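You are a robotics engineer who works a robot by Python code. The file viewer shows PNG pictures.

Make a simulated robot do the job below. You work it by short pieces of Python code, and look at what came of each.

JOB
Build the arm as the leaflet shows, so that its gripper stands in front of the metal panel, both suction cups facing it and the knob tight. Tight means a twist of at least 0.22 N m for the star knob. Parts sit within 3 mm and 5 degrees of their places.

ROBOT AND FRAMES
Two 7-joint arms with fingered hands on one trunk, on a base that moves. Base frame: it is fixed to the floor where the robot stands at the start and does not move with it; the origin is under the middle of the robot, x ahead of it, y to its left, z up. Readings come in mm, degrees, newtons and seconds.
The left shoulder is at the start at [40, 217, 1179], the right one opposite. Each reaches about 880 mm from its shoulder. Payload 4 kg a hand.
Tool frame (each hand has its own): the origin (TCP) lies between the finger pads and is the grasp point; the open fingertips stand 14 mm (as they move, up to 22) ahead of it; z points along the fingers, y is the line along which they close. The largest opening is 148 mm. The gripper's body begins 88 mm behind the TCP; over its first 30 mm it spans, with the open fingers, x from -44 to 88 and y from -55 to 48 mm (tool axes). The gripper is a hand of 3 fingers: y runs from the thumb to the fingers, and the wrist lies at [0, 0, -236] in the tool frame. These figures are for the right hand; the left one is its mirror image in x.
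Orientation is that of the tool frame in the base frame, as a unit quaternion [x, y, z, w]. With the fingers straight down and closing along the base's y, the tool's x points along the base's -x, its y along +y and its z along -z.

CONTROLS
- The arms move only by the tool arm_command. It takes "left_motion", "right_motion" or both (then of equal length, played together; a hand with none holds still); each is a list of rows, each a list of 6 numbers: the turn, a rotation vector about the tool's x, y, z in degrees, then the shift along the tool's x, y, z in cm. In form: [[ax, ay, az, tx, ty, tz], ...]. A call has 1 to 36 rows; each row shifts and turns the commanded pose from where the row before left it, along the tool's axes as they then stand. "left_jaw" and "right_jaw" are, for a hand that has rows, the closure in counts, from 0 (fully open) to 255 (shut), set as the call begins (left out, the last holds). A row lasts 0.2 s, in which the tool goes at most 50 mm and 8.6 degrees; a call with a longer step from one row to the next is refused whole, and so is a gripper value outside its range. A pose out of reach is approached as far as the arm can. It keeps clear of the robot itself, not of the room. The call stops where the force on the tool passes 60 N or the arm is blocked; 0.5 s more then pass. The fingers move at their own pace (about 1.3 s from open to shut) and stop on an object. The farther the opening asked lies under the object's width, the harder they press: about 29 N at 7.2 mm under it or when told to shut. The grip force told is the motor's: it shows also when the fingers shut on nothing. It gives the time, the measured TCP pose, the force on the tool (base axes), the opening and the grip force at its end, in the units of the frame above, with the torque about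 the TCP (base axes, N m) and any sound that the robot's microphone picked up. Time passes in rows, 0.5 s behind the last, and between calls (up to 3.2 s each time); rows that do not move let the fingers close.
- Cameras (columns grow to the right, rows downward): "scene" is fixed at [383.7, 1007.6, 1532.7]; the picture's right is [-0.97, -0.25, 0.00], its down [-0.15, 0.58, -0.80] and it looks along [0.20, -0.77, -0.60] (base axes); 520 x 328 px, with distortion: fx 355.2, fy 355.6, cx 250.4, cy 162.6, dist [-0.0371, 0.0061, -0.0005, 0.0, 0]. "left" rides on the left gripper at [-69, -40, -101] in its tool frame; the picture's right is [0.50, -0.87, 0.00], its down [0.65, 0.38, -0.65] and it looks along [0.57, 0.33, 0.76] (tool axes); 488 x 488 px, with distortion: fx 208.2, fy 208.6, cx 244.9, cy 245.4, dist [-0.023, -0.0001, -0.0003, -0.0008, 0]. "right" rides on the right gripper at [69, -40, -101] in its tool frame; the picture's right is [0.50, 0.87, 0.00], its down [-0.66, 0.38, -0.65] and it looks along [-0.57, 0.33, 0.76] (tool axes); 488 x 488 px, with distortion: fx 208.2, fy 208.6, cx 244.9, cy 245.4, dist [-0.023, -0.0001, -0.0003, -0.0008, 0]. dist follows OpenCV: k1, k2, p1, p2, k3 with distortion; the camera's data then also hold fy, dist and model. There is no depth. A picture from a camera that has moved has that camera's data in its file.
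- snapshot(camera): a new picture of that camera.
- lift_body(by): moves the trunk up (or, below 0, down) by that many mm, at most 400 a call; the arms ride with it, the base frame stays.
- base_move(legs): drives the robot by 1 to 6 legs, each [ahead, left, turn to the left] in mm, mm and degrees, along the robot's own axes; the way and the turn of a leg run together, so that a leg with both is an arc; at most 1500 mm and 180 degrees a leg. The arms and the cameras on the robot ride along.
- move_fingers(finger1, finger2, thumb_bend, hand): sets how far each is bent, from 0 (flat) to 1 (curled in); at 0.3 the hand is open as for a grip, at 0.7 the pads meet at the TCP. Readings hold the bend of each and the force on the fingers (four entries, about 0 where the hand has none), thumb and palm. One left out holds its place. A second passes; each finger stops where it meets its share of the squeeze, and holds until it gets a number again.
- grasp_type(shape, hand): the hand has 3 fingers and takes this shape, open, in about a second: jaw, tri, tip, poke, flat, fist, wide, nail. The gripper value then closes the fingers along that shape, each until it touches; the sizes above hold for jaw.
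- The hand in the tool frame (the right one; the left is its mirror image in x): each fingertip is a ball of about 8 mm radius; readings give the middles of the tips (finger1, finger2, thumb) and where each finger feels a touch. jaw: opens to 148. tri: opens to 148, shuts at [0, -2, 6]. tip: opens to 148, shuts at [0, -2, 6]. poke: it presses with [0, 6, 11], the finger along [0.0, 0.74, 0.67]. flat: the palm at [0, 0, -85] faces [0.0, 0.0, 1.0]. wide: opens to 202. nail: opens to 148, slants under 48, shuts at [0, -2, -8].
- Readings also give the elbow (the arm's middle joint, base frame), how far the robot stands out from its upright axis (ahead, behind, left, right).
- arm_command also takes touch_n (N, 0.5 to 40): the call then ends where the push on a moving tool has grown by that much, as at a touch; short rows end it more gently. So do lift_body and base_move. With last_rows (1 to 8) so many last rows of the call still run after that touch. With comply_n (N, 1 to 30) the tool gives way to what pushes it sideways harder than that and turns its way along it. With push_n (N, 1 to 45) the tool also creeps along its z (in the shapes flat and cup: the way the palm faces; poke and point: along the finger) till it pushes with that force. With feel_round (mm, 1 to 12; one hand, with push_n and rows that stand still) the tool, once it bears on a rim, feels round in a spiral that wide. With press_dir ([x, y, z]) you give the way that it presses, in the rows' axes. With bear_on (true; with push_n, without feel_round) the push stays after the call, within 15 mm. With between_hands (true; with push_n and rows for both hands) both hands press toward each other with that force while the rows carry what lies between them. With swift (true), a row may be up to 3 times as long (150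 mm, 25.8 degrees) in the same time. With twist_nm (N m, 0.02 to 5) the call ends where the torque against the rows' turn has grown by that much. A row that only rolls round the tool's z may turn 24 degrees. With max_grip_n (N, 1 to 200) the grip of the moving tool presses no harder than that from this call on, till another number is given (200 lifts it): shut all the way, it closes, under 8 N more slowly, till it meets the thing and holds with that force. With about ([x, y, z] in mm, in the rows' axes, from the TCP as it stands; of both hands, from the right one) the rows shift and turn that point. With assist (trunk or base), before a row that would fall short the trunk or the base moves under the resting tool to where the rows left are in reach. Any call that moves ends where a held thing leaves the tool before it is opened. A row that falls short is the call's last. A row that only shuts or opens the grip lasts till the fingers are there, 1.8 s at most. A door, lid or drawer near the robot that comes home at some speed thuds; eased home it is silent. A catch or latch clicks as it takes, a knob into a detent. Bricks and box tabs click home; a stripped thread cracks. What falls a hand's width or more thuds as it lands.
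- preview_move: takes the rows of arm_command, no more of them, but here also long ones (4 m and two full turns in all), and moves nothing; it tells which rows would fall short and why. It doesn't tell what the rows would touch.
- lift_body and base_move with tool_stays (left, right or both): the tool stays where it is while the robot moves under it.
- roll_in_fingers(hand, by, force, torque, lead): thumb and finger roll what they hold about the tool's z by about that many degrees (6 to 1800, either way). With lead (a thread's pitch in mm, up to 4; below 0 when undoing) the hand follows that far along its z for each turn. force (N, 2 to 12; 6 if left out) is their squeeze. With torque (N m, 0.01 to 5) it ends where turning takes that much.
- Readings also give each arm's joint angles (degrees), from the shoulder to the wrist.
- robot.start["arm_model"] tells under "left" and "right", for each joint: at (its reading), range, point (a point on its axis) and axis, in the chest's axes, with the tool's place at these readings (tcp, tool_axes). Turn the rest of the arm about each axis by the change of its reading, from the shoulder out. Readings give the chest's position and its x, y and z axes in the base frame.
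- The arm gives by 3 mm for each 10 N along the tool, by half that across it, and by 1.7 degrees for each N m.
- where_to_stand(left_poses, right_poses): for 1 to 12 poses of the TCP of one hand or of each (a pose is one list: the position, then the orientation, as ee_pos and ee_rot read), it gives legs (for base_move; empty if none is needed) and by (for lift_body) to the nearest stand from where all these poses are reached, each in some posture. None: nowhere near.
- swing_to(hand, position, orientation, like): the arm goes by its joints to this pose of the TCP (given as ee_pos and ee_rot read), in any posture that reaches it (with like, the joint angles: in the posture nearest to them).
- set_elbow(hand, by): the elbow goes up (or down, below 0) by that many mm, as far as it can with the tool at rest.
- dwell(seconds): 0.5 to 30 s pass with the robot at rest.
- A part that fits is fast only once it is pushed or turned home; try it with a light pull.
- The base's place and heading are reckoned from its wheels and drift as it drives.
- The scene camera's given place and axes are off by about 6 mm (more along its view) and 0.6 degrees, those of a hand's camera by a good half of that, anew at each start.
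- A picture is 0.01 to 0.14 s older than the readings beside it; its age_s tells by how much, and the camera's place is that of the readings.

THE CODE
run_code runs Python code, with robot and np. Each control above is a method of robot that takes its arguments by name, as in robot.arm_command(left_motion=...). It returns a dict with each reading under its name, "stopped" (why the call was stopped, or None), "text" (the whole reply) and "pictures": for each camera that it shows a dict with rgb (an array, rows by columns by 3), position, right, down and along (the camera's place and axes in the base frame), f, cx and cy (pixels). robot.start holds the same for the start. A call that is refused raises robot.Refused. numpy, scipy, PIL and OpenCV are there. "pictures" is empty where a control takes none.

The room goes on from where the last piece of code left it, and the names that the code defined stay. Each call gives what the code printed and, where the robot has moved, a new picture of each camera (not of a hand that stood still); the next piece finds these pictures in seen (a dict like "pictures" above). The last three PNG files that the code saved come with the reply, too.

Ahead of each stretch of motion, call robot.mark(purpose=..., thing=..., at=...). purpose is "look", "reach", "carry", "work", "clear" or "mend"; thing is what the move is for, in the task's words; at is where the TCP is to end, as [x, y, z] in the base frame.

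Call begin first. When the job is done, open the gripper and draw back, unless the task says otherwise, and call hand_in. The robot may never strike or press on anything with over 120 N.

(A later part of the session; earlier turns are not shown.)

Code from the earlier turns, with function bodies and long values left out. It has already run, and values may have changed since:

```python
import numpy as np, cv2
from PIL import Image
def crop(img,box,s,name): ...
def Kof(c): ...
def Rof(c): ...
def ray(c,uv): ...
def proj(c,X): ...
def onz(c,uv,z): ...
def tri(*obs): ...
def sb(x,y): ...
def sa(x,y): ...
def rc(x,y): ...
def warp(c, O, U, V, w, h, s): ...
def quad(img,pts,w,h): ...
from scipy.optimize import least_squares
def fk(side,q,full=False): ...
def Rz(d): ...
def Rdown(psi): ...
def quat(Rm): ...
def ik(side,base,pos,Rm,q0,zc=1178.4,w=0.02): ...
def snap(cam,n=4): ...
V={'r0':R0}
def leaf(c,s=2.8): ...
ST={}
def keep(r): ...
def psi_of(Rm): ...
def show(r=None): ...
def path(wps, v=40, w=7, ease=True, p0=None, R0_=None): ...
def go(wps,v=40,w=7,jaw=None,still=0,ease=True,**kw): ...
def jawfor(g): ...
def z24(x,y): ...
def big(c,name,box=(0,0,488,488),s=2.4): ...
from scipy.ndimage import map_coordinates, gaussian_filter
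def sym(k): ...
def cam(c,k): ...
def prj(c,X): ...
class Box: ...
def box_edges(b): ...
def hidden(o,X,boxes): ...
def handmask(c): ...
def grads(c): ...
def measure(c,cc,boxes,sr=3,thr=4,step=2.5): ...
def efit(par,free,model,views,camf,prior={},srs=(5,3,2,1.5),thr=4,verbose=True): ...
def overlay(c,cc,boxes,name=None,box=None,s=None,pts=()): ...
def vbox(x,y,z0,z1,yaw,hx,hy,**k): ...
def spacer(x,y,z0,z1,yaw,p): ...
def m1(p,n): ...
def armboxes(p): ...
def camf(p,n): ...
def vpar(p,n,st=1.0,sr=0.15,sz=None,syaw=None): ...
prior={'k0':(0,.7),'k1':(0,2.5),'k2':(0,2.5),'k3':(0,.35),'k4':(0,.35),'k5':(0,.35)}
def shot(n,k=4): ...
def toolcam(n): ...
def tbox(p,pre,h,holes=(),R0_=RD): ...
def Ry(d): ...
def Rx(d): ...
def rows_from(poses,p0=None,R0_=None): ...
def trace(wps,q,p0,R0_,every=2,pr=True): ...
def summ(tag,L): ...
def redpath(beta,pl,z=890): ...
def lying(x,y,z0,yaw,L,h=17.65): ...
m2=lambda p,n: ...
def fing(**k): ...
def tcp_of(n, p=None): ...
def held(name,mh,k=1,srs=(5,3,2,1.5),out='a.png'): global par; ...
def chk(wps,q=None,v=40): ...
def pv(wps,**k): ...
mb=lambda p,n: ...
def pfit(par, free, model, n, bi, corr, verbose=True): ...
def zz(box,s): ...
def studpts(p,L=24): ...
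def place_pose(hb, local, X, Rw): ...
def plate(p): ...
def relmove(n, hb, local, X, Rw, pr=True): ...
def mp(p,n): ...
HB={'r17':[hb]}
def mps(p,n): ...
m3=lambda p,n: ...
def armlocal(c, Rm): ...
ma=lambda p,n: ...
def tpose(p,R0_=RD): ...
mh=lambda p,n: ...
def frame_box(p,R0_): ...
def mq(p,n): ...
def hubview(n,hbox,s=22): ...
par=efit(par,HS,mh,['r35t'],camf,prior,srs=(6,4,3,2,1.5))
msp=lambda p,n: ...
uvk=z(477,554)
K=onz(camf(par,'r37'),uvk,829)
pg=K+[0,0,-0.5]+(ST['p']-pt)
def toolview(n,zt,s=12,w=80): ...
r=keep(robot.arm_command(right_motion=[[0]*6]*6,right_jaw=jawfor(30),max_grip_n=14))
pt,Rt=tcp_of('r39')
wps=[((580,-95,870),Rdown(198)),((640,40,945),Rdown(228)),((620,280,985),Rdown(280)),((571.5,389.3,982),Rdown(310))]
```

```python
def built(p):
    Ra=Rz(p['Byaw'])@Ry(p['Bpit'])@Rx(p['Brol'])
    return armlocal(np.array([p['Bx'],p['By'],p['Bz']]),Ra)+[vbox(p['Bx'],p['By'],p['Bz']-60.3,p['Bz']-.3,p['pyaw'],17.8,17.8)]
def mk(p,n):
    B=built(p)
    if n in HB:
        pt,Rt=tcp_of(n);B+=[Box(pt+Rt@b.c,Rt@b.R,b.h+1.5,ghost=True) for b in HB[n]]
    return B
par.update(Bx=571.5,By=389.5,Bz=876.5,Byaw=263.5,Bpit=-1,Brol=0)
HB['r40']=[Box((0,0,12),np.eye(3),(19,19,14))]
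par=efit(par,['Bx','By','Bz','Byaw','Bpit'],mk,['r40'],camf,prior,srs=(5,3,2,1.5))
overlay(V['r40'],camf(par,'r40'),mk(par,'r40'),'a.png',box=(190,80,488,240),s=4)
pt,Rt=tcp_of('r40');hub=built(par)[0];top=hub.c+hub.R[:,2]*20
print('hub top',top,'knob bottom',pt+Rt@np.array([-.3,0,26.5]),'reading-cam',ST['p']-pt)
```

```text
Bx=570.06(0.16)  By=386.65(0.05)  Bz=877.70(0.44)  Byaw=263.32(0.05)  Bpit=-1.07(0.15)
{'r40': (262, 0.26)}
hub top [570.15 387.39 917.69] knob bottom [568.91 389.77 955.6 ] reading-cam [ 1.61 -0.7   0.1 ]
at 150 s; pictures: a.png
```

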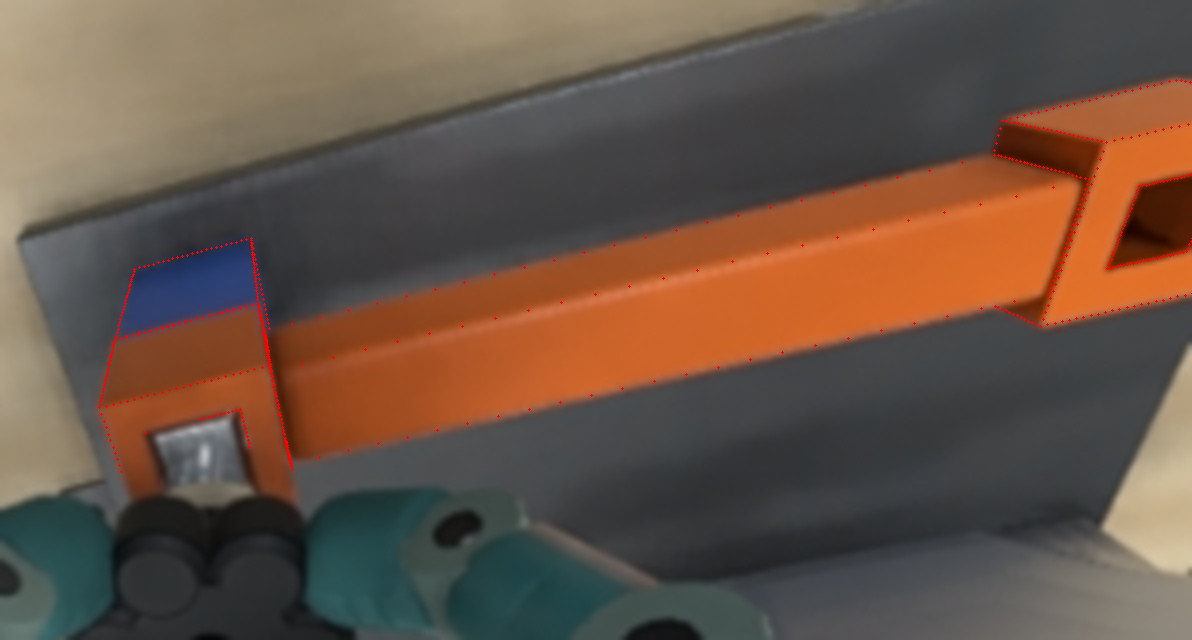

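```python
go([(ST['p']+[1.2,-2.7,-10],Rdown(310)),(ST['p']+[1.2,-2.7,-16.5],Rdown(310))],v=6,touch_n=3,still=1)
def knobcheck(n,k=3):
    global par
    shot(n,k);HB[n]=[Box((0,0,12),np.eye(3),(19,19,14))]
    p=efit(par,['Bx','By','Bz'],mk,[n],camf,prior,srs=(4,3,2,1.5))
    overlay(V[n],camf(p,n),mk(p,n),'a.png',box=(170,90,400,280),s=4)
    pt,Rt=tcp_of(n);hub=built(p)[0];top=hub.c+hub.R[:,2]*20
    print('hub top',top,'knob bottom',pt+Rt@np.array([-.3,0,26.5]),'reading-cam',ST['p']-pt);return p
p7=knobcheck('r41')
```

```text
t 151.0 stop None p [571.0, 386.5, 965.1] psi -49.90 z [ 0.37 -0.3 ] F [0.1, -0.3, -0.9] T [-0.02, 0.02, -0.03] gap 38.1 gf 13.4 [10.7, 11.0, 0.0, 0.0, 12.4, 0.0] q [84.0, 37.4, -89.2, 124.7, -131.8, 110.5, -143.1] tips [[21.0, 12.5, 3.8], [-21.0, 11.6, 5.4], [0.0, -24.8, 4.7]]
["right joints allow a turn about the tool's z of: [340.0, -40.0]"]
Bx=569.49(0.05)  By=386.95(0.04)  Bz=877.55(0.11)
{'r41': (245, 0.21)}
hub top [569.58 387.69 917.54] knob bottom [569.8  386.36 939.27] reading-cam [ 1.52 -0.33 -0.67]
at 151 s; pictures: scene, right, a.png
```

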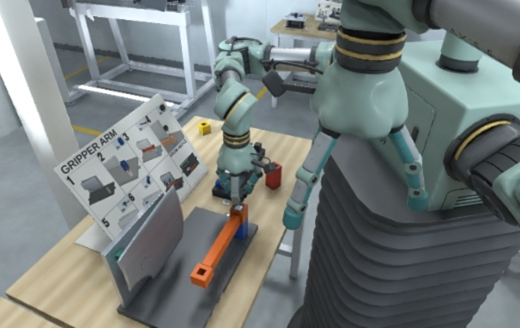

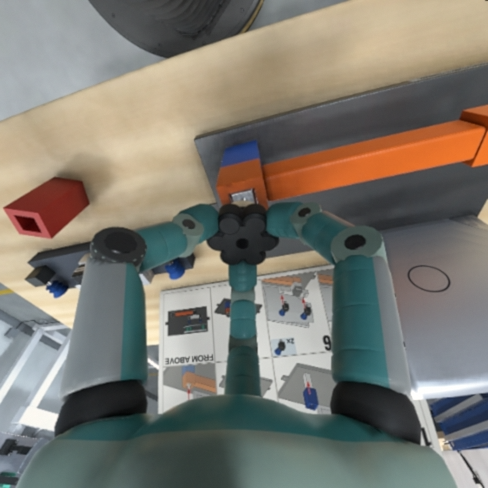

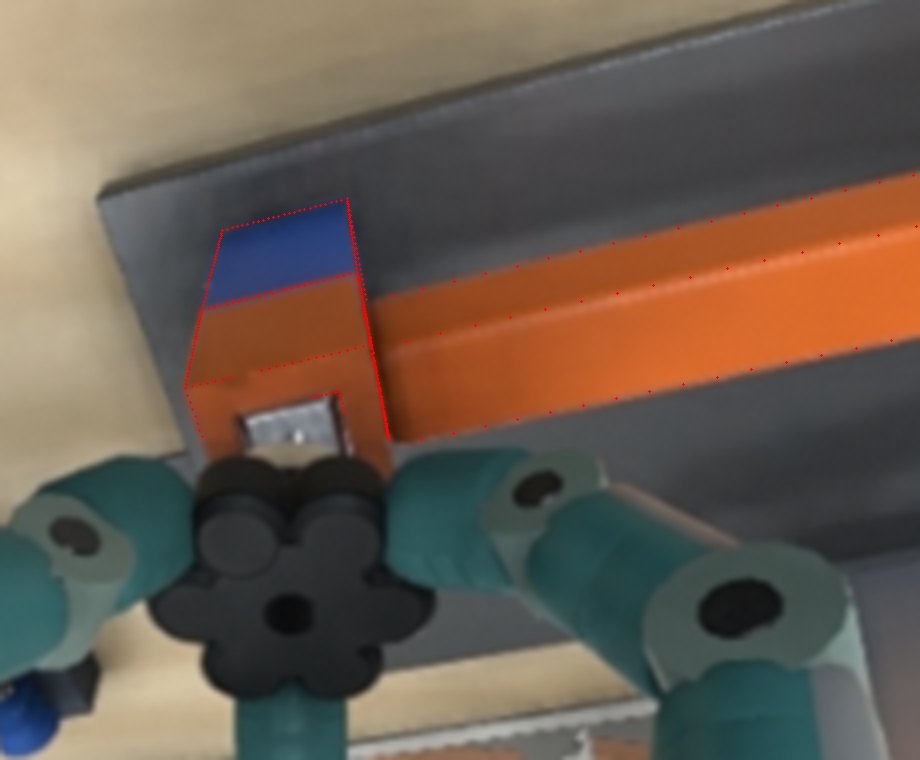

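```python
robot.mark(purpose='work',thing='star knob: screw it on',at=[571,387,944])
go([(ST['p']+[-.1,.8,-2],ST['R']),(ST['p']+[-.1,.8,-22],ST['R'])],v=1.6,touch_n=3,ease=False);print(ST['r'].get('right_touch'))
p7=knobcheck('r42');Image.fromarray(toolview('r42',-1.5)).save('b.png')
```

```text
t 154.3 stop stopped in row 14 (right hand): the force on the tool changed by as much as was asked; the commanded pose now lies on the row's line, as far along as the tool got p [570.6, 387.3, 946.2] psi -49.90 z [ 0.21 -0.35] F [-0.3, -1.3, 1.3] T [-0.04, 0.05, -0.01] gap 38.1 gf 13.8 [10.8, 11.5, 0.0, 0.0, 13.0, 0.0] q [81.7, 37.2, -89.5, 124.3, -133.9, 109.9, -143.1] tips [[21.0, 12.5, 3.8], [-21.0, 11.6, 5.4], [0.0, -24.8, 4.7]]
["right joints allow a turn about the tool's z of: [340.0, -40.0]", "stopped in row 14 (right hand): the force on the tool changed by as much as was asked; the commanded pose now lies on the row's line, as far along as the tool got"]
[[16.9, 8.4, 4.6], [-16.8, 8.8, 4.2], [-0.2, -19.8, 4.9]]
Bx=570.12(0.09)  By=385.64(0.05)  Bz=877.39(0.20)
{'r42': (177, 0.21)}
hub top [570.21 386.38 917.38] knob bottom [569.95 385.7  920.48] reading-cam [ 0.93  1.18 -0.77]
at 154 s; pictures: scene, right, a.png, b.png
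```

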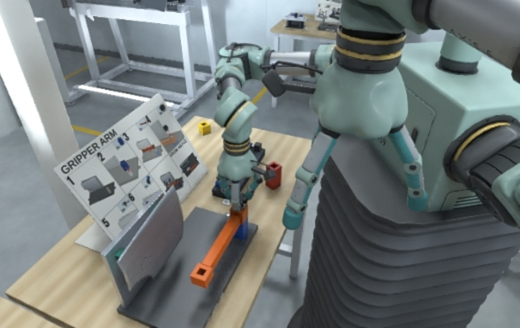

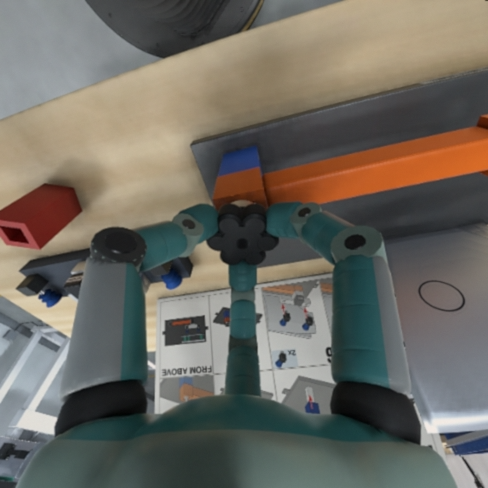

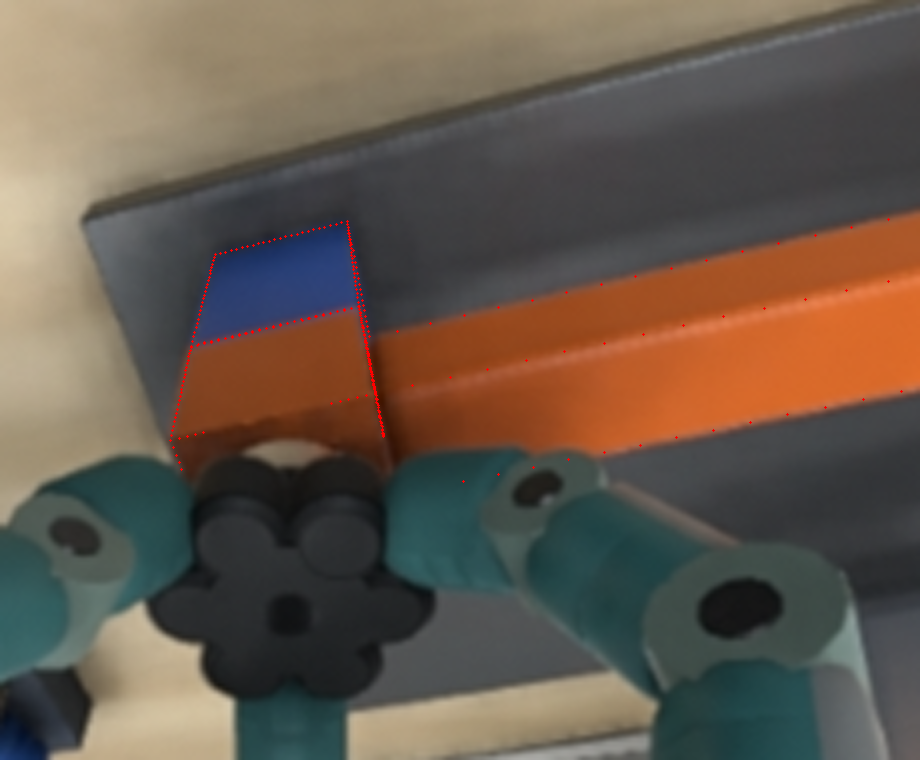

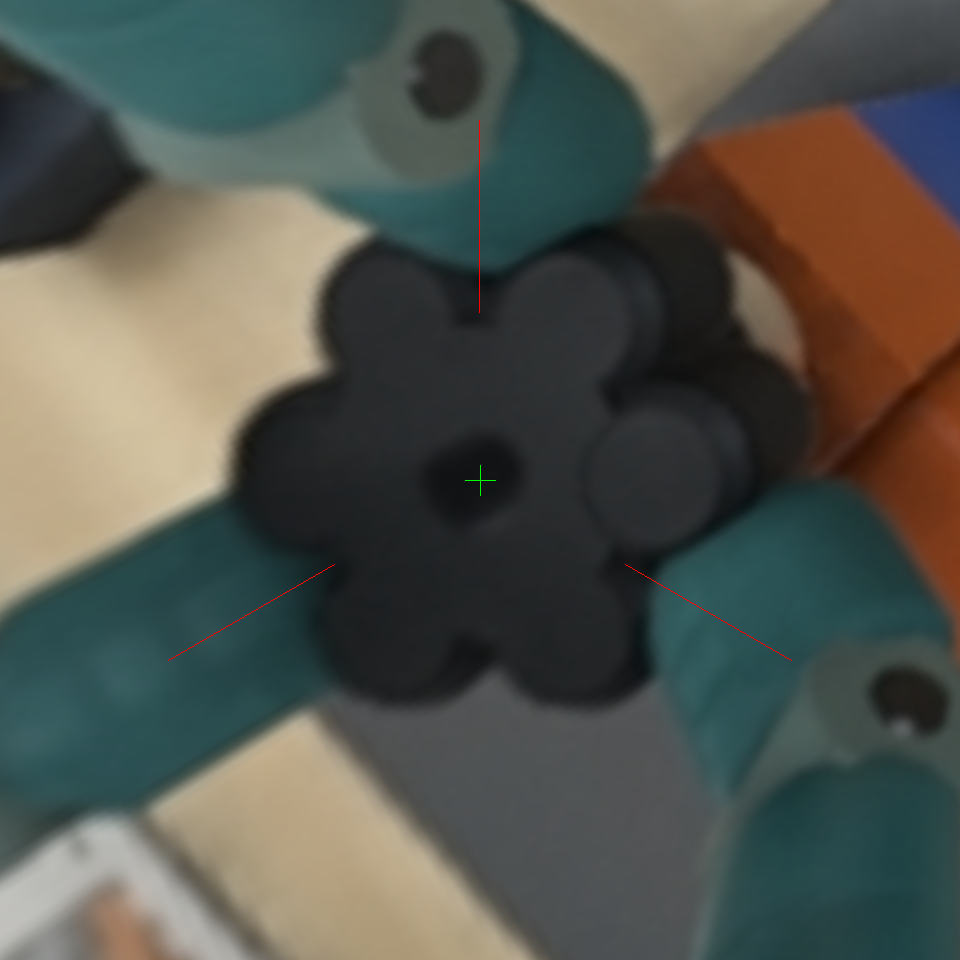

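```python
def turn(deg,step=15,**kw):
    n=int(np.ceil(abs(deg)/step));r=keep(robot.arm_command(right_motion=[[0,0,deg/n,0,0,0]]*n,**kw));show();return r
r=turn(300,15,push_n=4,twist_nm=0.15);print(r.get('right_touch'))
shot('r43',2);Image.fromarray(toolview('r43',-1.5)).save('b.png');print(tcp_of('r43')[0])
```

```text
t 158.9 stop None p [570.7, 387.9, 944.3] psi 9.98 z [ 0.37 -0.31] F [-0.3, -0.9, 4.3] T [0.0, 0.0, 0.05] gap 38.4 gf 13.5 [11.4, 12.9, 0.0, 0.0, 14.5, 0.0] q [60.6, 32.8, -62.4, 124.2, -165.1, 146.8, 128.6] tips [[21.0, 12.5, 3.8], [-21.1, 11.1, 5.0], [0.0, -24.8, 4.7]]
["right joints allow a turn about the tool's z of: [40.0, -350.0]"]
[[16.5, 8.5, 3.7], [-18.5, 8.3, 5.2], [-0.1, -20.0, 5.2]]
[571.45 385.79 945.22]
at 159 s; pictures: scene, right, b.png
```

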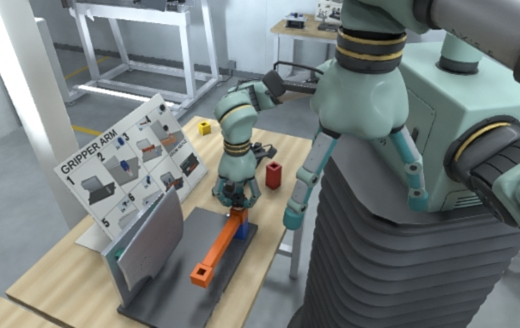

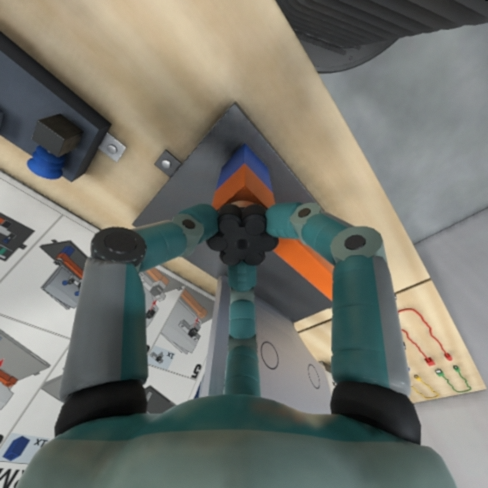

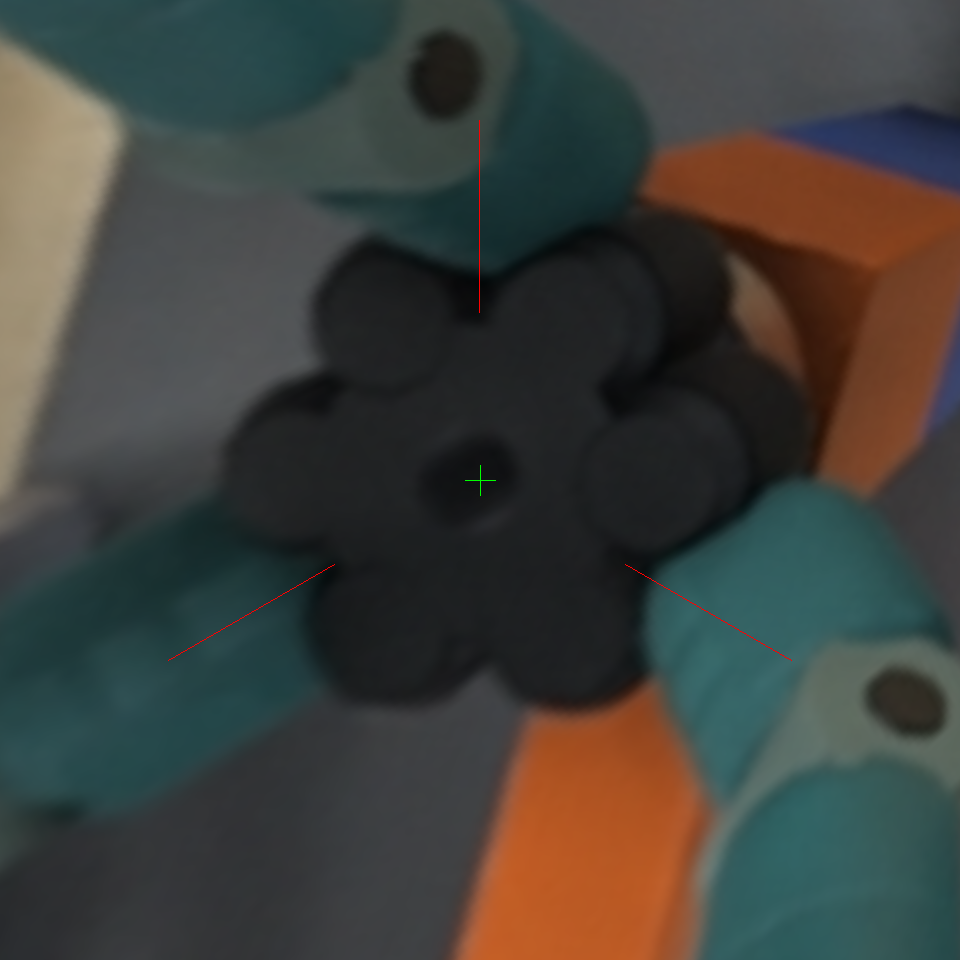

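```python
def regrip(back=300,dz=-1.0,g=14):
    n=int(np.ceil(back/24))
    rows=[[0,0,0,0,0,0]]*2+[[0,0,0,0,0,dz/10]]+[[0,0,-back/n,0,0,0]]*n+[[0]*6]
    r=keep(robot.arm_command(right_motion=rows,right_jaw=jawfor(80)));show()
    shot('rg',1);pt,Rt=tcp_of('rg');print('tcp',pt);return pt
pt=regrip();Image.fromarray(toolview('rg',-1.5)).save('a.png')
```

```text
t 164.6 stop None p [569.8, 387.0, 944.8] psi -49.29 z [ 0.06 -0.15] F [0.3, 0.1, 0.7] T [0.0, 0.02, 0.0] gap 79.6 gf 0.1 [0.0, 0.1, 0.0, 0.0, 0.1, 0.0] q [103.7, 33.0, -117.0, 124.3, -114.4, 80.2, -128.8] tips [[40.7, 24.1, 5.9], [-42.5, 23.5, 6.0], [-0.6, -47.8, 5.5]]
["right joints allow a turn about the tool's z of: [340.0, -50.0]"]
tcp [568.85 388.49 945.58]
at 165 s; pictures: scene, right, a.png
```

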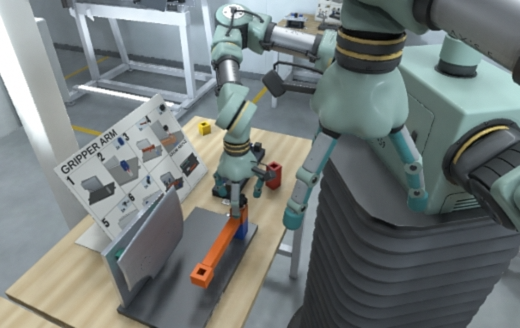

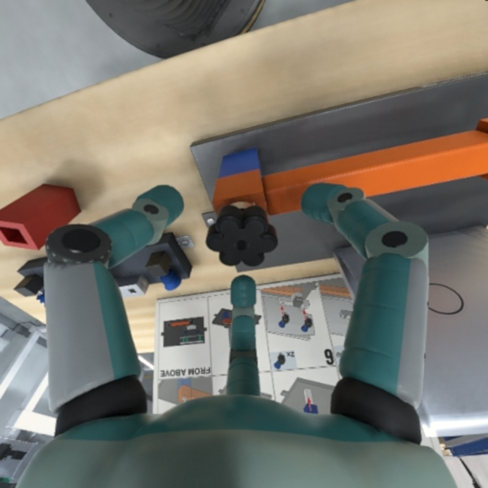

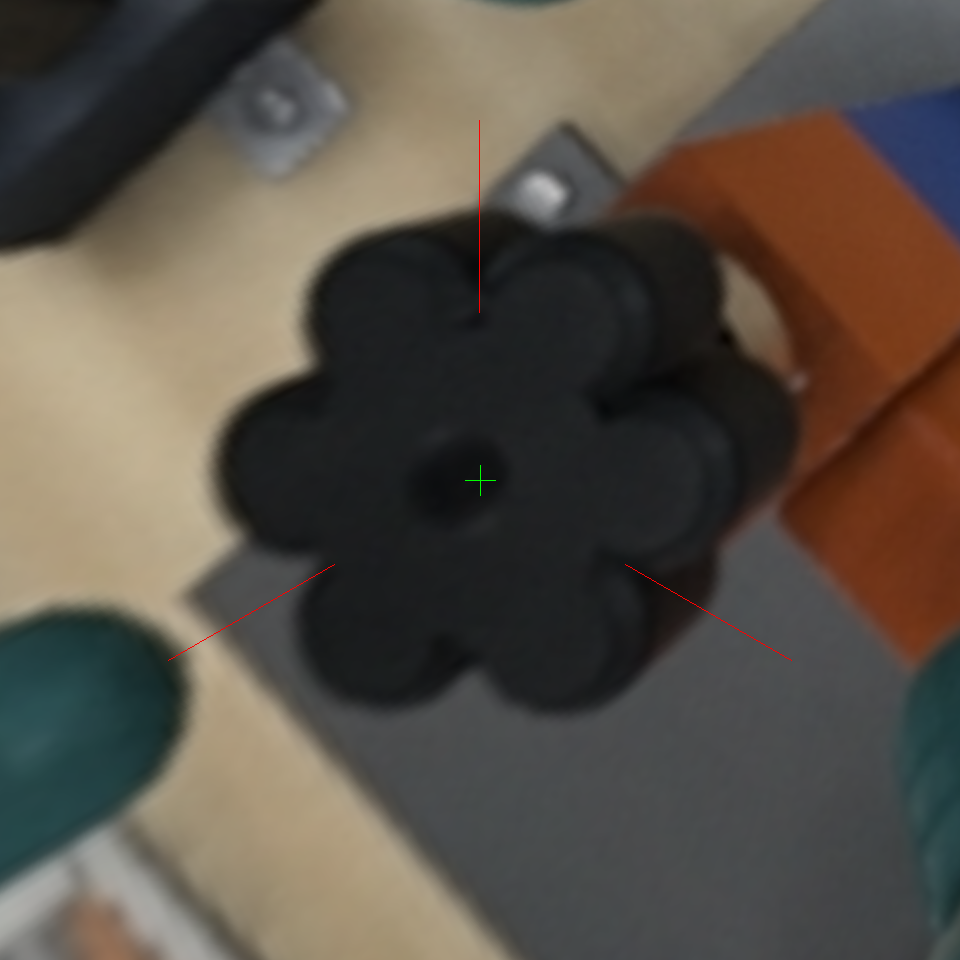

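```python
def grip(g=14):
    r=keep(robot.arm_command(right_motion=[[0]*6]*2,right_jaw=jawfor(28),max_grip_n=g));show();return r
grip(16)
r=turn(300,15,push_n=3,twist_nm=0.15);print(r.get('right_touch'))
shot('r44',2);Image.fromarray(toolview('r44',-1.5)).save('b.png');print(tcp_of('r44')[0])
```

```text
t 166.7 stop None p [569.9, 386.7, 943.4] psi -49.69 z [ 0.06 -0.41] F [0.0, -0.5, 0.2] T [-0.02, -0.02, -0.05] gap 34.1 gf 16.1 [12.0, 14.2, 0.0, 0.1, 14.0, 0.0] q [103.6, 33.1, -117.1, 124.4, -114.5, 80.3, -128.5] tips [[21.3, 12.5, 5.5], [-21.4, 12.0, 6.2], [0.0, -23.6, 5.2]]
["right joints allow a turn about the tool's z of: [340.0, -50.0]"]
t 171.3 stop None p [570.8, 386.9, 943.4] psi 10.10 z [ 0.27 -0.44] F [0.2, -1.3, 3.1] T [-0.03, -0.04, 0.05] gap 34.2 gf 16.1 [13.9, 15.7, 0.0, 0.0, 19.5, 0.0] q [67.2, 34.9, -70.4, 124.1, -152.3, 133.8, 140.1] tips [[19.4, 11.2, 5.1], [-20.4, 10.4, 5.3], [0.3, -23.7, 5.8]]
["right joints allow a turn about the tool's z of: [40.0, -350.0]"]
[[16.9, 8.4, 5.5], [-16.8, 9.3, 5.8], [-0.5, -20.0, 5.7]]
[570.49 386.85 943.34]
at 171 s; pictures: scene, right, b.png
```

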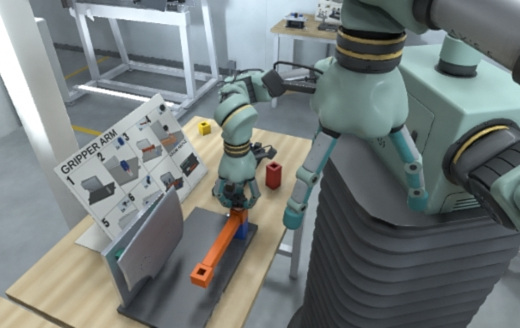

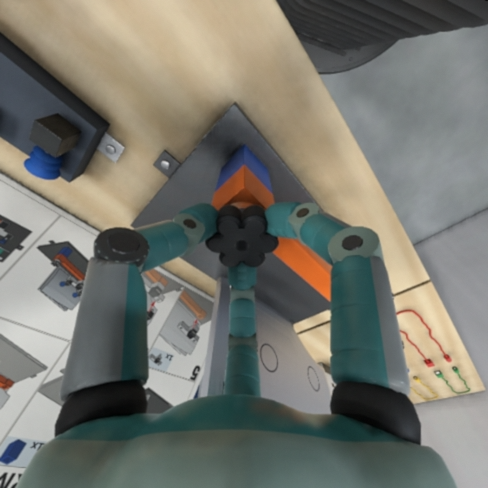

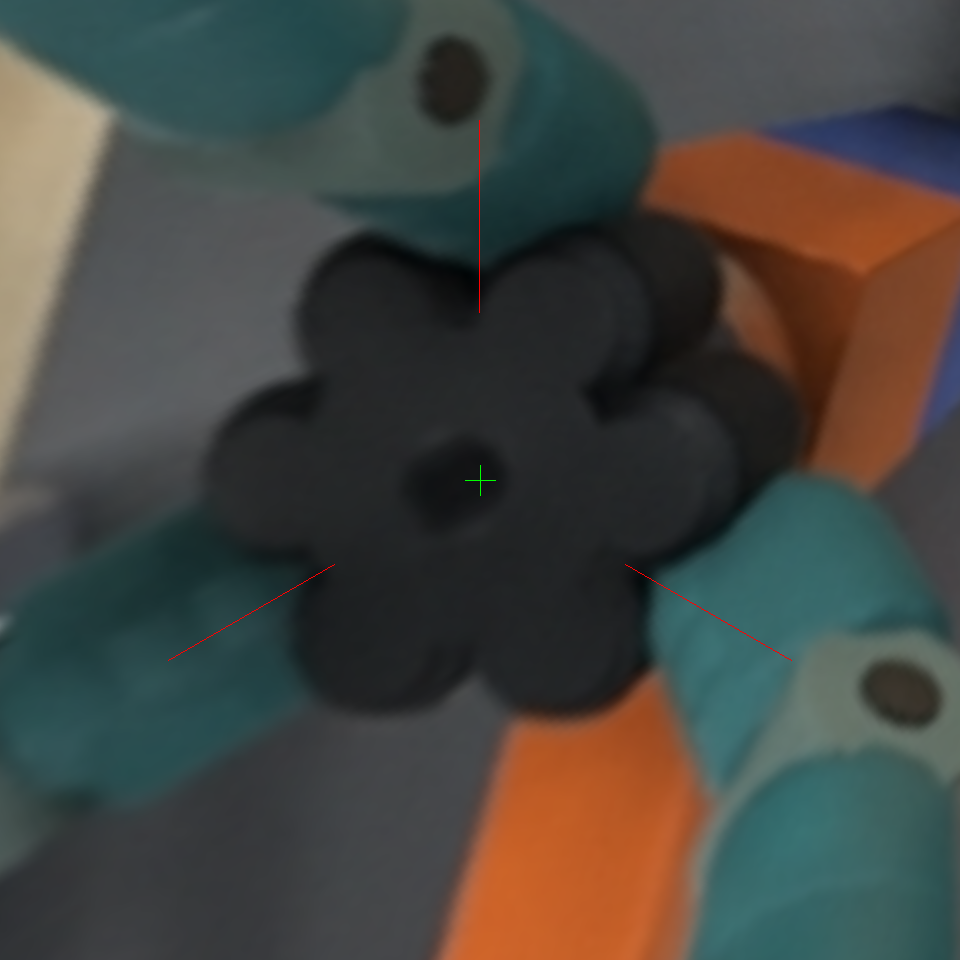

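```python
def knobpts(p):
    a=np.radians(np.arange(6)*60+p['Kyaw']);t=np.radians(np.arange(-60,61,12));X=[];N=[]
    for ai in a:
        for ti in t:
            nn=np.array([np.cos(ai+ti),np.sin(ai+ti),0]);X.append(np.array([p['Kx']+p['KR']*np.cos(ai),p['Ky']+p['KR']*np.sin(ai),p['Kz']])+p['Kr']*nn);N.append(nn)
    return np.array(X),np.array(N)
def kfit(n,p,free=('Kx','Ky','Kyaw')):
    nt=toolcam(n);c=V[nt];cc=camf(p,nt);G=gaussian_filter(np.sqrt(c['rgb'].astype(float).mean(2)+4),.5);p=dict(p)
    for sr in (4,2,1.5):
        X,N=knobpts(p);away=((X-cc['position'])[:,:2]*N[:,:2]).sum(1)>15
        uv=prj(cc,X);tg=prj(cc,X+np.cross([0,0,1],N)*.1)-uv;tg/=np.linalg.norm(tg,axis=1)[:,None];nn=np.c_[-tg[:,1],tg[:,0]];nn*=np.sign(((prj(cc,X+N*.1)-uv)*nn).sum(1))[:,None]
        ss=np.arange(-sr-1,sr+1.01,.25);pp=uv[:,None]+ss[None,:,None]*nn[:,None];pr=map_coordinates(G,[pp[...,1],pp[...,0]],order=1)
        g=pr[:,6:]-pr[:,:-6];s2=ss[3:-3];w=np.clip(g-.7*g.max(1)[:,None],0,None);so=(w*s2).sum(1)/(w.sum(1)+1e-9);ok=away&(g.max(1)>.7);tgt=uv+so[:,None]*nn
        f=lambda x:((prj(cc,knobpts(dict(p,**dict(zip(free,x))))[0])-tgt)*nn).sum(1)[ok]
        s=least_squares(f,[p[k] for k in free],loss='soft_l1',f_scale=.3);p.update(zip(free,s.x))
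    return p,ok.sum(),np.median(np.abs(s.fun))
par.update(Kx=-.5,Ky=.8,Kz=-.5,Kyaw=0,KR=14.7,Kr=6.8)
p_,k_n,e=kfit('r38',par,('Kx','Ky','Kyaw','KR','Kr'));print({k:round(p_[k],2) for k in ('Kx','Ky','Kyaw','KR','Kr')},k_n,e);par.update(KR=p_['KR'],Kr=p_['Kr'])
def knobheight(n):
    HB[n]=[Box((0,0,12),np.eye(3),(19,19,14))]
    p=efit(dict(par,Bx=570,By=386.5,Bz=877.4),['Bx','By','Bz','Bpit'],mk,[n],camf,prior,srs=(5,3,2,1.5),verbose=False)
    pk,k_n,e=kfit(n,par);pt,Rt=tcp_of(n);cc=camf(par,n);X=pt+Rt@np.array([pk['Kx'],pk['Ky'],pk['Kz']]);o=cc['position'];d=X-o
    hub=built(p)[0];top=hub.c+hub.R[:,2]*20;t=((top-o)[:2]@d[:2])/(d[:2]@d[:2]);Y=o+t*d
    print(n,'knob top over hub top %.2f'%(Y[2]-top[2]),'side miss %.2f'%np.linalg.norm((Y-top)[:2]),'K %.2f %.2f yaw %.1f'%(pk['Kx'],pk['Ky'],pk['Kyaw']),'B',np.array([p['Bx'],p['By'],p['Bz']]),'pit %.2f'%p['Bpit'],'tcp',pt,k_n,round(e,2))
    return p,pk
for n in ['r42','r43','rg','r44']: knobheight(n)
```

```text
{'Kx': np.float64(0.0), 'Ky': np.float64(0.62), 'Kyaw': np.float64(-0.67), 'KR': np.float64(14.51), 'Kr': np.float64(7.5)} 29 0.07693092176633737
r42 knob top over hub top 29.01 side miss 0.65 K 0.12 -0.22 yaw 0.3 B [569.95 385.65 877.96] pit -1.27 tcp [569.67 386.12 946.97] 34 0.25
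r43 knob top over hub top 28.30 side miss 0.12 K -0.38 -0.11 yaw 1.3 B [572.21 386.03 876.73] pit -0.26 tcp [571.45 385.79 945.22] 29 0.16
rg knob top over hub top 28.13 side miss 0.72 K -1.03 -0.09 yaw 1.6 B [570.32 387.38 877.07] pit -0.98 tcp [568.85 388.49 945.58] 32 0.09
r44 knob top over hub top 28.80 side miss 0.03 K -1.96 0.36 yaw 0.9 B [571.59 386.95 876.14] pit -0.09 tcp [570.49 386.85 943.34] 30 0.12
at 171 s; pictures: none, as the robot has not moved
```

```python
def flangeview(n,s=11):
    HB[n]=[Box((0,0,12),np.eye(3),(19,19,14))]
    p=efit(dict(par,Bx=570,By=386.5,Bz=877.4,Bpit=-.8),['Bx','By','Bz'],mk,[n],camf,prior,srs=(5,3,2,1.5),verbose=False)
    hub=built(p)[0];top=hub.c+hub.R[:,2]*20;cc=camf(par,n);d=cc['position']-top;d[2]=0;d/=np.linalg.norm(d);e=np.array([-d[1],d[0],0])
    im=warp(cc,top-25*e-5*d,e,d,50,35,s).astype(float);im=np.uint8(255*np.clip(im/170,0,1)**.7).copy()
    for rr_ in (10,15,20): cv2.line(im,(25*s-8,(5+rr_)*s),(25*s+8,(5+rr_)*s),(0,255,0),1)
    q=np.array([top+hub.R@np.array([a*17.8,b*17.8,0]) for a,b in((1,1),(1,-1),(-1,-1),(-1,1))])-top
    cv2.polylines(im,[np.int32(np.c_[(q@e+25)*s,(q@d+5)*s])],True,(0,255,255),1);cv2.putText(im,n,(5,20),0,.7,(255,255,0),2)
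    return im
Image.fromarray(np.vstack([np.hstack([flangeview(n) for n in pr]) for pr in (('r42','rg'),('r43','r44'))])).save('a.png')
crop(snap('scene',6)['rgb'],(210,170,270,245),12,'b.png')
```

```text
at 171 s; pictures: a.png, b.png
```

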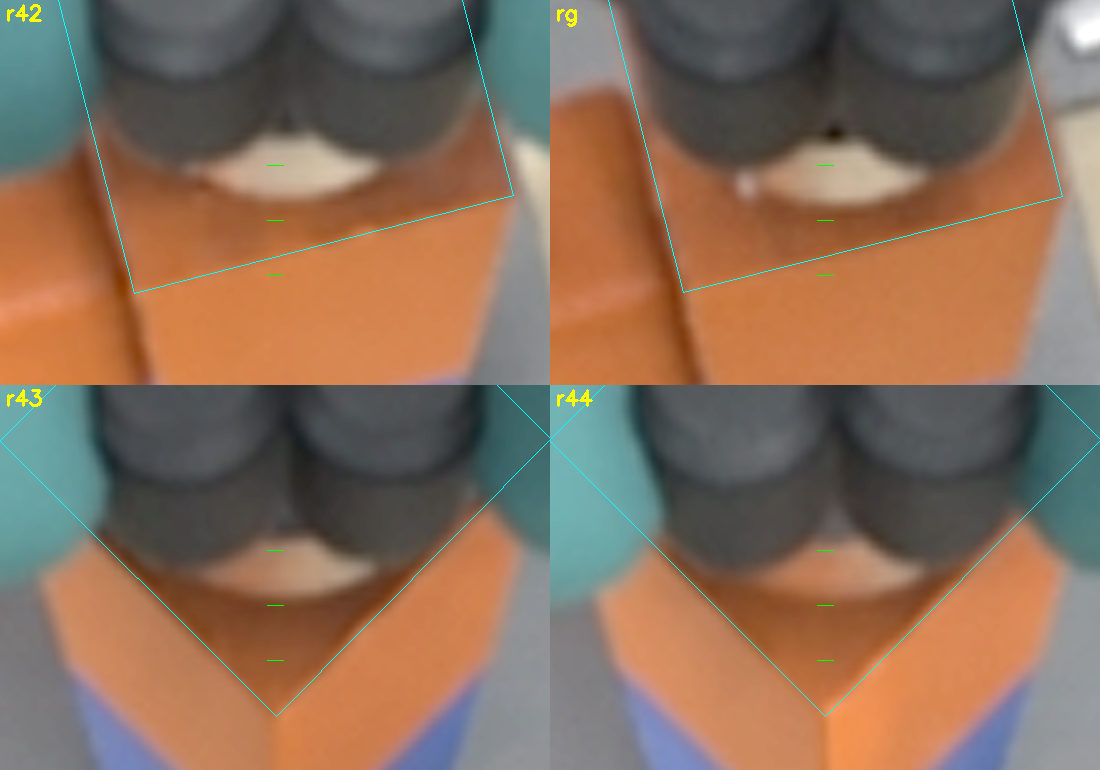

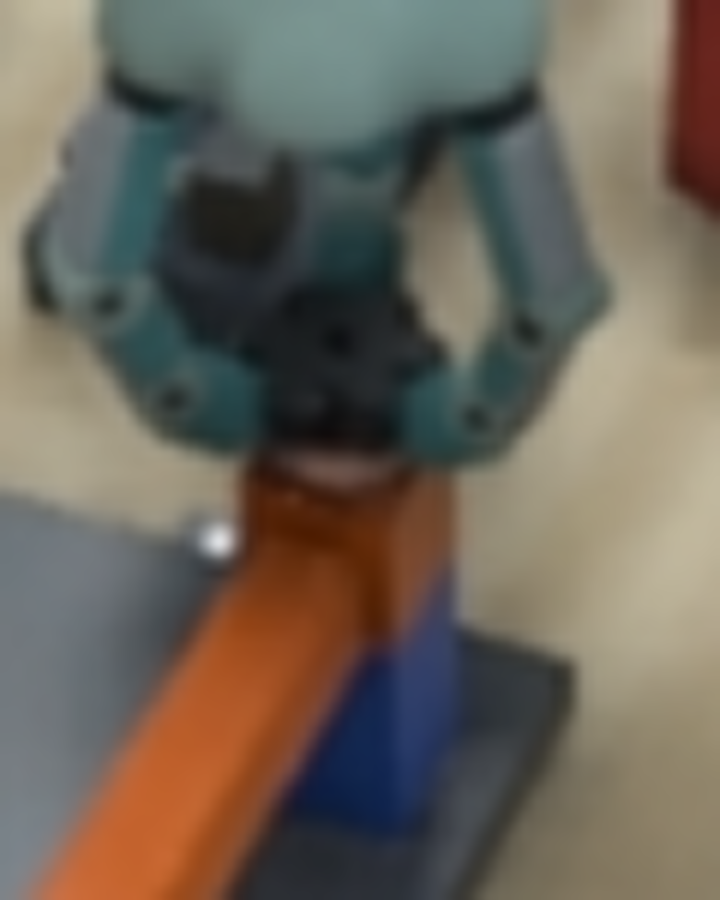

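```python
r=keep(robot.arm_command(right_motion=[[0,0,0,0,0,-.12]]*4+[[0]*6]*2));show();print(r.get('right_mean force'))
knobheight('r44');shot('r45',2);knobheight('r45')
Image.fromarray(np.hstack([flangeview(n) for n in ('r44','r45')])).save('a.png')
```

```text
t 172.5 stop None p [569.4, 387.5, 942.4] psi 10.55 z [ 0.38 -0.42] F [2.4, 1.0, -1.3] T [-0.02, -0.06, 0.09] gap 33.6 gf 16.1 [12.2, 14.8, 0.0, 0.1, 17.8, 0.0] q [69.1, 35.3, -72.5, 124.5, -149.5, 131.1, 142.6] tips [[19.4, 11.2, 5.1], [-21.1, 10.8, 5.4], [0.3, -23.7, 5.8]]
["right joints allow a turn about the tool's z of: [40.0, -350.0]"]
[2.24, -0.05, -0.6]
r44 knob top over hub top 28.80 side miss 0.03 K -1.96 0.36 yaw 0.9 B [571.59 386.95 876.14] pit -0.09 tcp [570.49 386.85 943.34] 30 0.12
r45 knob top over hub top 27.94 side miss 0.15 K -1.54 -0.09 yaw 1.3 B [572.04 386.9  876.09] pit -0.71 tcp [570.67 387.09 943.5 ] 30 0.16
at 173 s; pictures: scene, a.png
```

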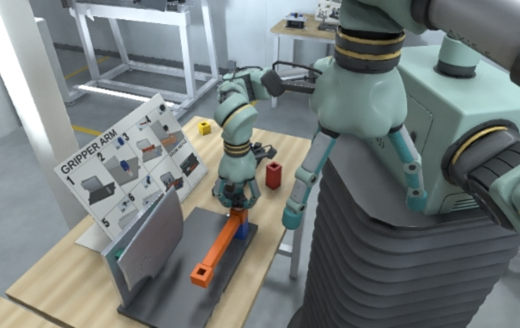

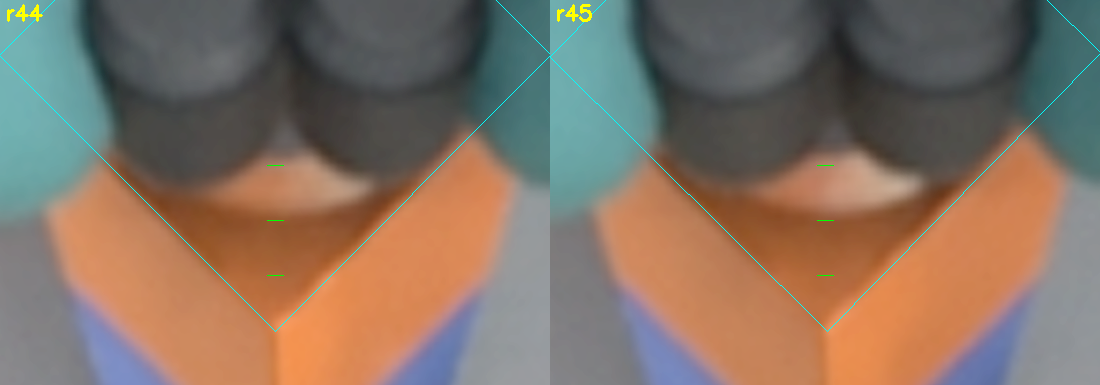

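```python
r=keep(robot.arm_command(right_motion=[[0,0,0,0,0,-.1]]*4+[[0]*6]*3));show();print(r.get('right_mean force'))
shot('r46',2);knobheight('r46')
Image.fromarray(np.hstack([flangeview(n) for n in ('r45','r46')])).save('a.png')
```

```text
t 174.0 stop None p [570.2, 387.8, 944.0] psi 10.44 z [ 0.26 -0.32] F [1.9, 0.2, -12.9] T [0.07, 0.04, -0.01] gap 31.9 gf 15.9 [12.4, 15.1, 0.1, 0.0, 14.5, 0.0] q [69.2, 35.3, -72.3, 124.7, -149.3, 131.3, 142.7] tips [[19.6, 12.4, 5.6], [-21.1, 10.8, 5.4], [0.3, -23.7, 5.8]]
["right joints allow a turn about the tool's z of: [40.0, -350.0]"]
[2.03, 0.38, -12.79]
r46 knob top over hub top 28.54 side miss 0.08 K -0.34 -0.45 yaw 1.0 B [571.68 387.89 876.71] pit 0.00 tcp [570.28 387.58 946.21] 30 0.19
at 174 s; pictures: scene, a.png
```

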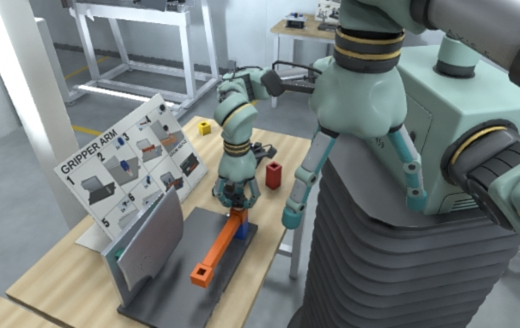

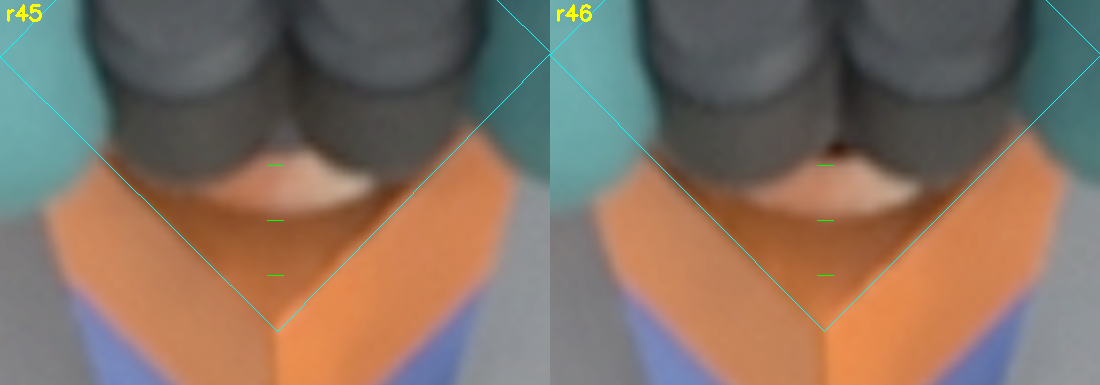

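```python
pt=regrip(dz=3.0);p_,pk=knobheight('rg');V['rg2']=V['rg']
grip(16)
r=turn(300,15,push_n=2,twist_nm=0.15);print(r.get('right_touch'))
shot('r47',2);knobheight('r47')
Image.fromarray(np.hstack([flangeview(n) for n in ('rg2','r47')])).save('a.png')
```

```text
t 180.4 stop None p [570.4, 386.5, 945.3] psi -49.69 z [ 0.31 -0.14] F [-0.2, 0.6, 0.0] T [-0.02, -0.02, -0.02] gap 79.1 gf 0.1 [0.0, 0.0, 0.0, 0.0, 0.1, 0.0] q [105.2, 32.7, -118.6, 124.7, -113.4, 78.4, -127.8] tips [[40.6, 24.3, 5.4], [-42.3, 22.4, 6.3], [0.0, -47.9, 5.8]]
["right joints allow a turn about the tool's z of: [340.0, -50.0]"]
tcp [569.06 386.4  946.78]
rg knob top over hub top 26.41 side miss 0.72 K 1.62 -0.68 yaw 0.3 B [570.34 386.02 877.35] pit -1.18 tcp [569.06 386.4  946.78] 33 0.25
t 182.6 stop None p [570.5, 387.4, 945.7] psi -49.80 z [ 0.31 -0.14] F [0.4, -1.6, -0.5] T [-0.05, 0.03, 0.0] gap 33.9 gf 15.9 [12.5, 14.2, 0.1, 0.1, 14.6, 0.1] q [105.2, 32.7, -118.7, 124.7, -113.4, 78.4, -127.7] tips [[20.6, 11.8, 5.1], [-20.6, 12.0, 6.0], [-0.2, -23.2, 5.4]]
["right joints allow a turn about the tool's z of: [340.0, -50.0]"]
t 187.2 stop None p [571.3, 387.0, 944.2] psi 10.21 z [ 0.26 -0.32] F [1.0, -1.3, 1.0] T [-0.05, -0.06, 0.04] gap 34.6 gf 15.9 [13.4, 16.4, 0.0, 0.0, 19.0, 0.0] q [69.1, 35.5, -72.5, 124.4, -149.2, 130.8, 142.8] tips [[20.6, 11.8, 5.1], [-20.7, 10.5, 5.3], [0.2, -23.3, 4.1]]
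["right joints allow a turn about the tool's z of: [40.0, -350.0]"]
[[17.3, 7.8, 5.1], [-16.4, 9.3, 4.9], [-0.3, -19.4, 5.3]]
r47 knob top over hub top 26.81 side miss 0.06 K 0.36 -0.44 yaw 1.0 B [571.01 388.02 877.  ] pit -0.11 tcp [569.9  387.56 945.41] 30 0.22
at 187 s; pictures: scene, a.png
```

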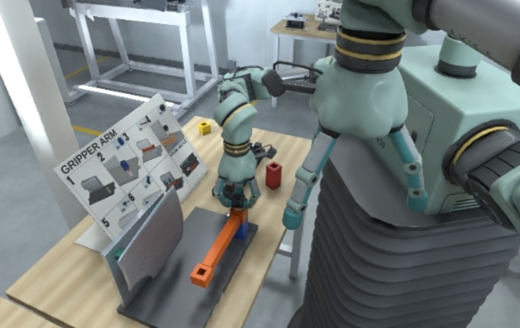

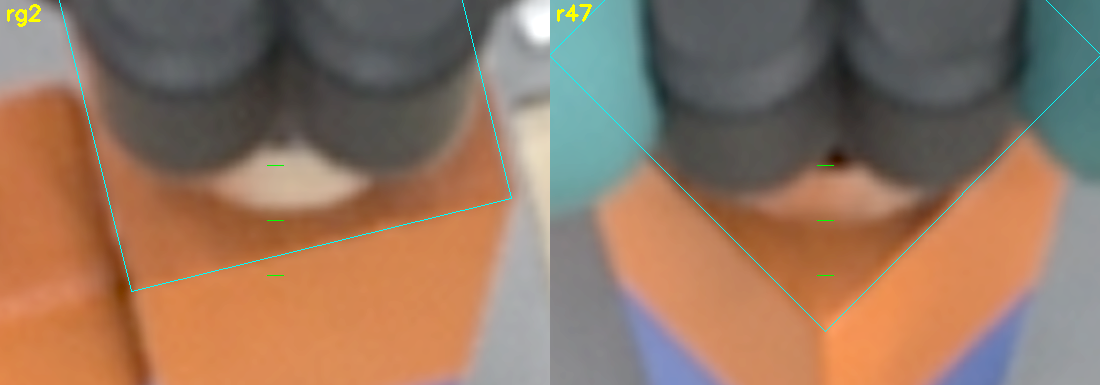

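```python
pt=regrip(dz=0.8);p_,pk=knobheight('rg');V['rg3']=V['rg']
grip(20)
r=turn(300,10,push_n=2,twist_nm=0.15);print(r.get('right_touch'))
shot('r48',2);knobheight('r48')
Image.fromarray(np.hstack([flangeview(n) for n in ('rg3','r48')])).save('a.png')
```

```text
t 192.2 stop None p [569.6, 386.8, 942.3] psi -49.69 z [ 0.16 -0.2 ] F [0.2, 0.9, -0.1] T [-0.02, 0.0, -0.02] gap 79.5 gf 0.0 [0.0, 0.0, 0.0, 0.1, 0.1, 0.0] q [105.1, 32.4, -119.3, 124.5, -113.4, 77.7, -127.4] tips [[41.1, 24.0, 6.1], [-40.1, 24.9, 5.8], [0.4, -47.4, 5.5]]
["right joints allow a turn about the tool's z of: [340.0, -50.0]"]
tcp [569.7  387.32 943.53]
rg knob top over hub top 26.10 side miss 0.77 K -1.47 0.99 yaw 0.7 B [571.2  386.86 878.43] pit -1.24 tcp [569.7  387.32 943.53] 33 0.08
t 193.8 stop None p [569.1, 387.1, 940.8] psi -49.80 z [ 0.16 -0.2 ] F [0.5, 0.1, -0.2] T [0.03, -0.02, 0.03] gap 35.2 gf 13.5 [11.5, 11.2, 0.1, 0.0, 12.2, 0.1] q [105.0, 32.4, -119.3, 124.5, -113.5, 77.7, -127.3] tips [[20.3, 12.1, 4.7], [-21.8, 12.6, 5.8], [0.2, -23.9, 5.0]]
["right joints allow a turn about the tool's z of: [340.0, -50.0]"]
t 200.3 stop None p [570.3, 387.8, 939.3] psi 10.10 z [ 0.14 -0.33] F [2.4, -1.1, 0.1] T [-0.02, -0.02, 0.04] gap 34.1 gf 20.5 [18.3, 19.6, 0.0, 0.1, 22.7, 0.1] q [68.5, 35.3, -72.3, 124.3, -149.9, 131.0, 142.6] tips [[19.9, 11.0, 5.0], [-20.6, 10.6, 4.2], [0.2, -23.9, 5.0]]
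["right joints allow a turn about the tool's z of: [40.0, -350.0]"]
[[16.8, 7.9, 4.9], [-16.6, 9.1, 4.3], [0.9, -20.0, 5.4]]
r48 knob top over hub top 26.05 side miss 0.16 K -2.59 0.52 yaw 0.9 B [571.54 386.98 878.08] pit -0.20 tcp [570.52 387.05 941.65] 30 0.18
at 200 s; pictures: scene, right, a.png
```

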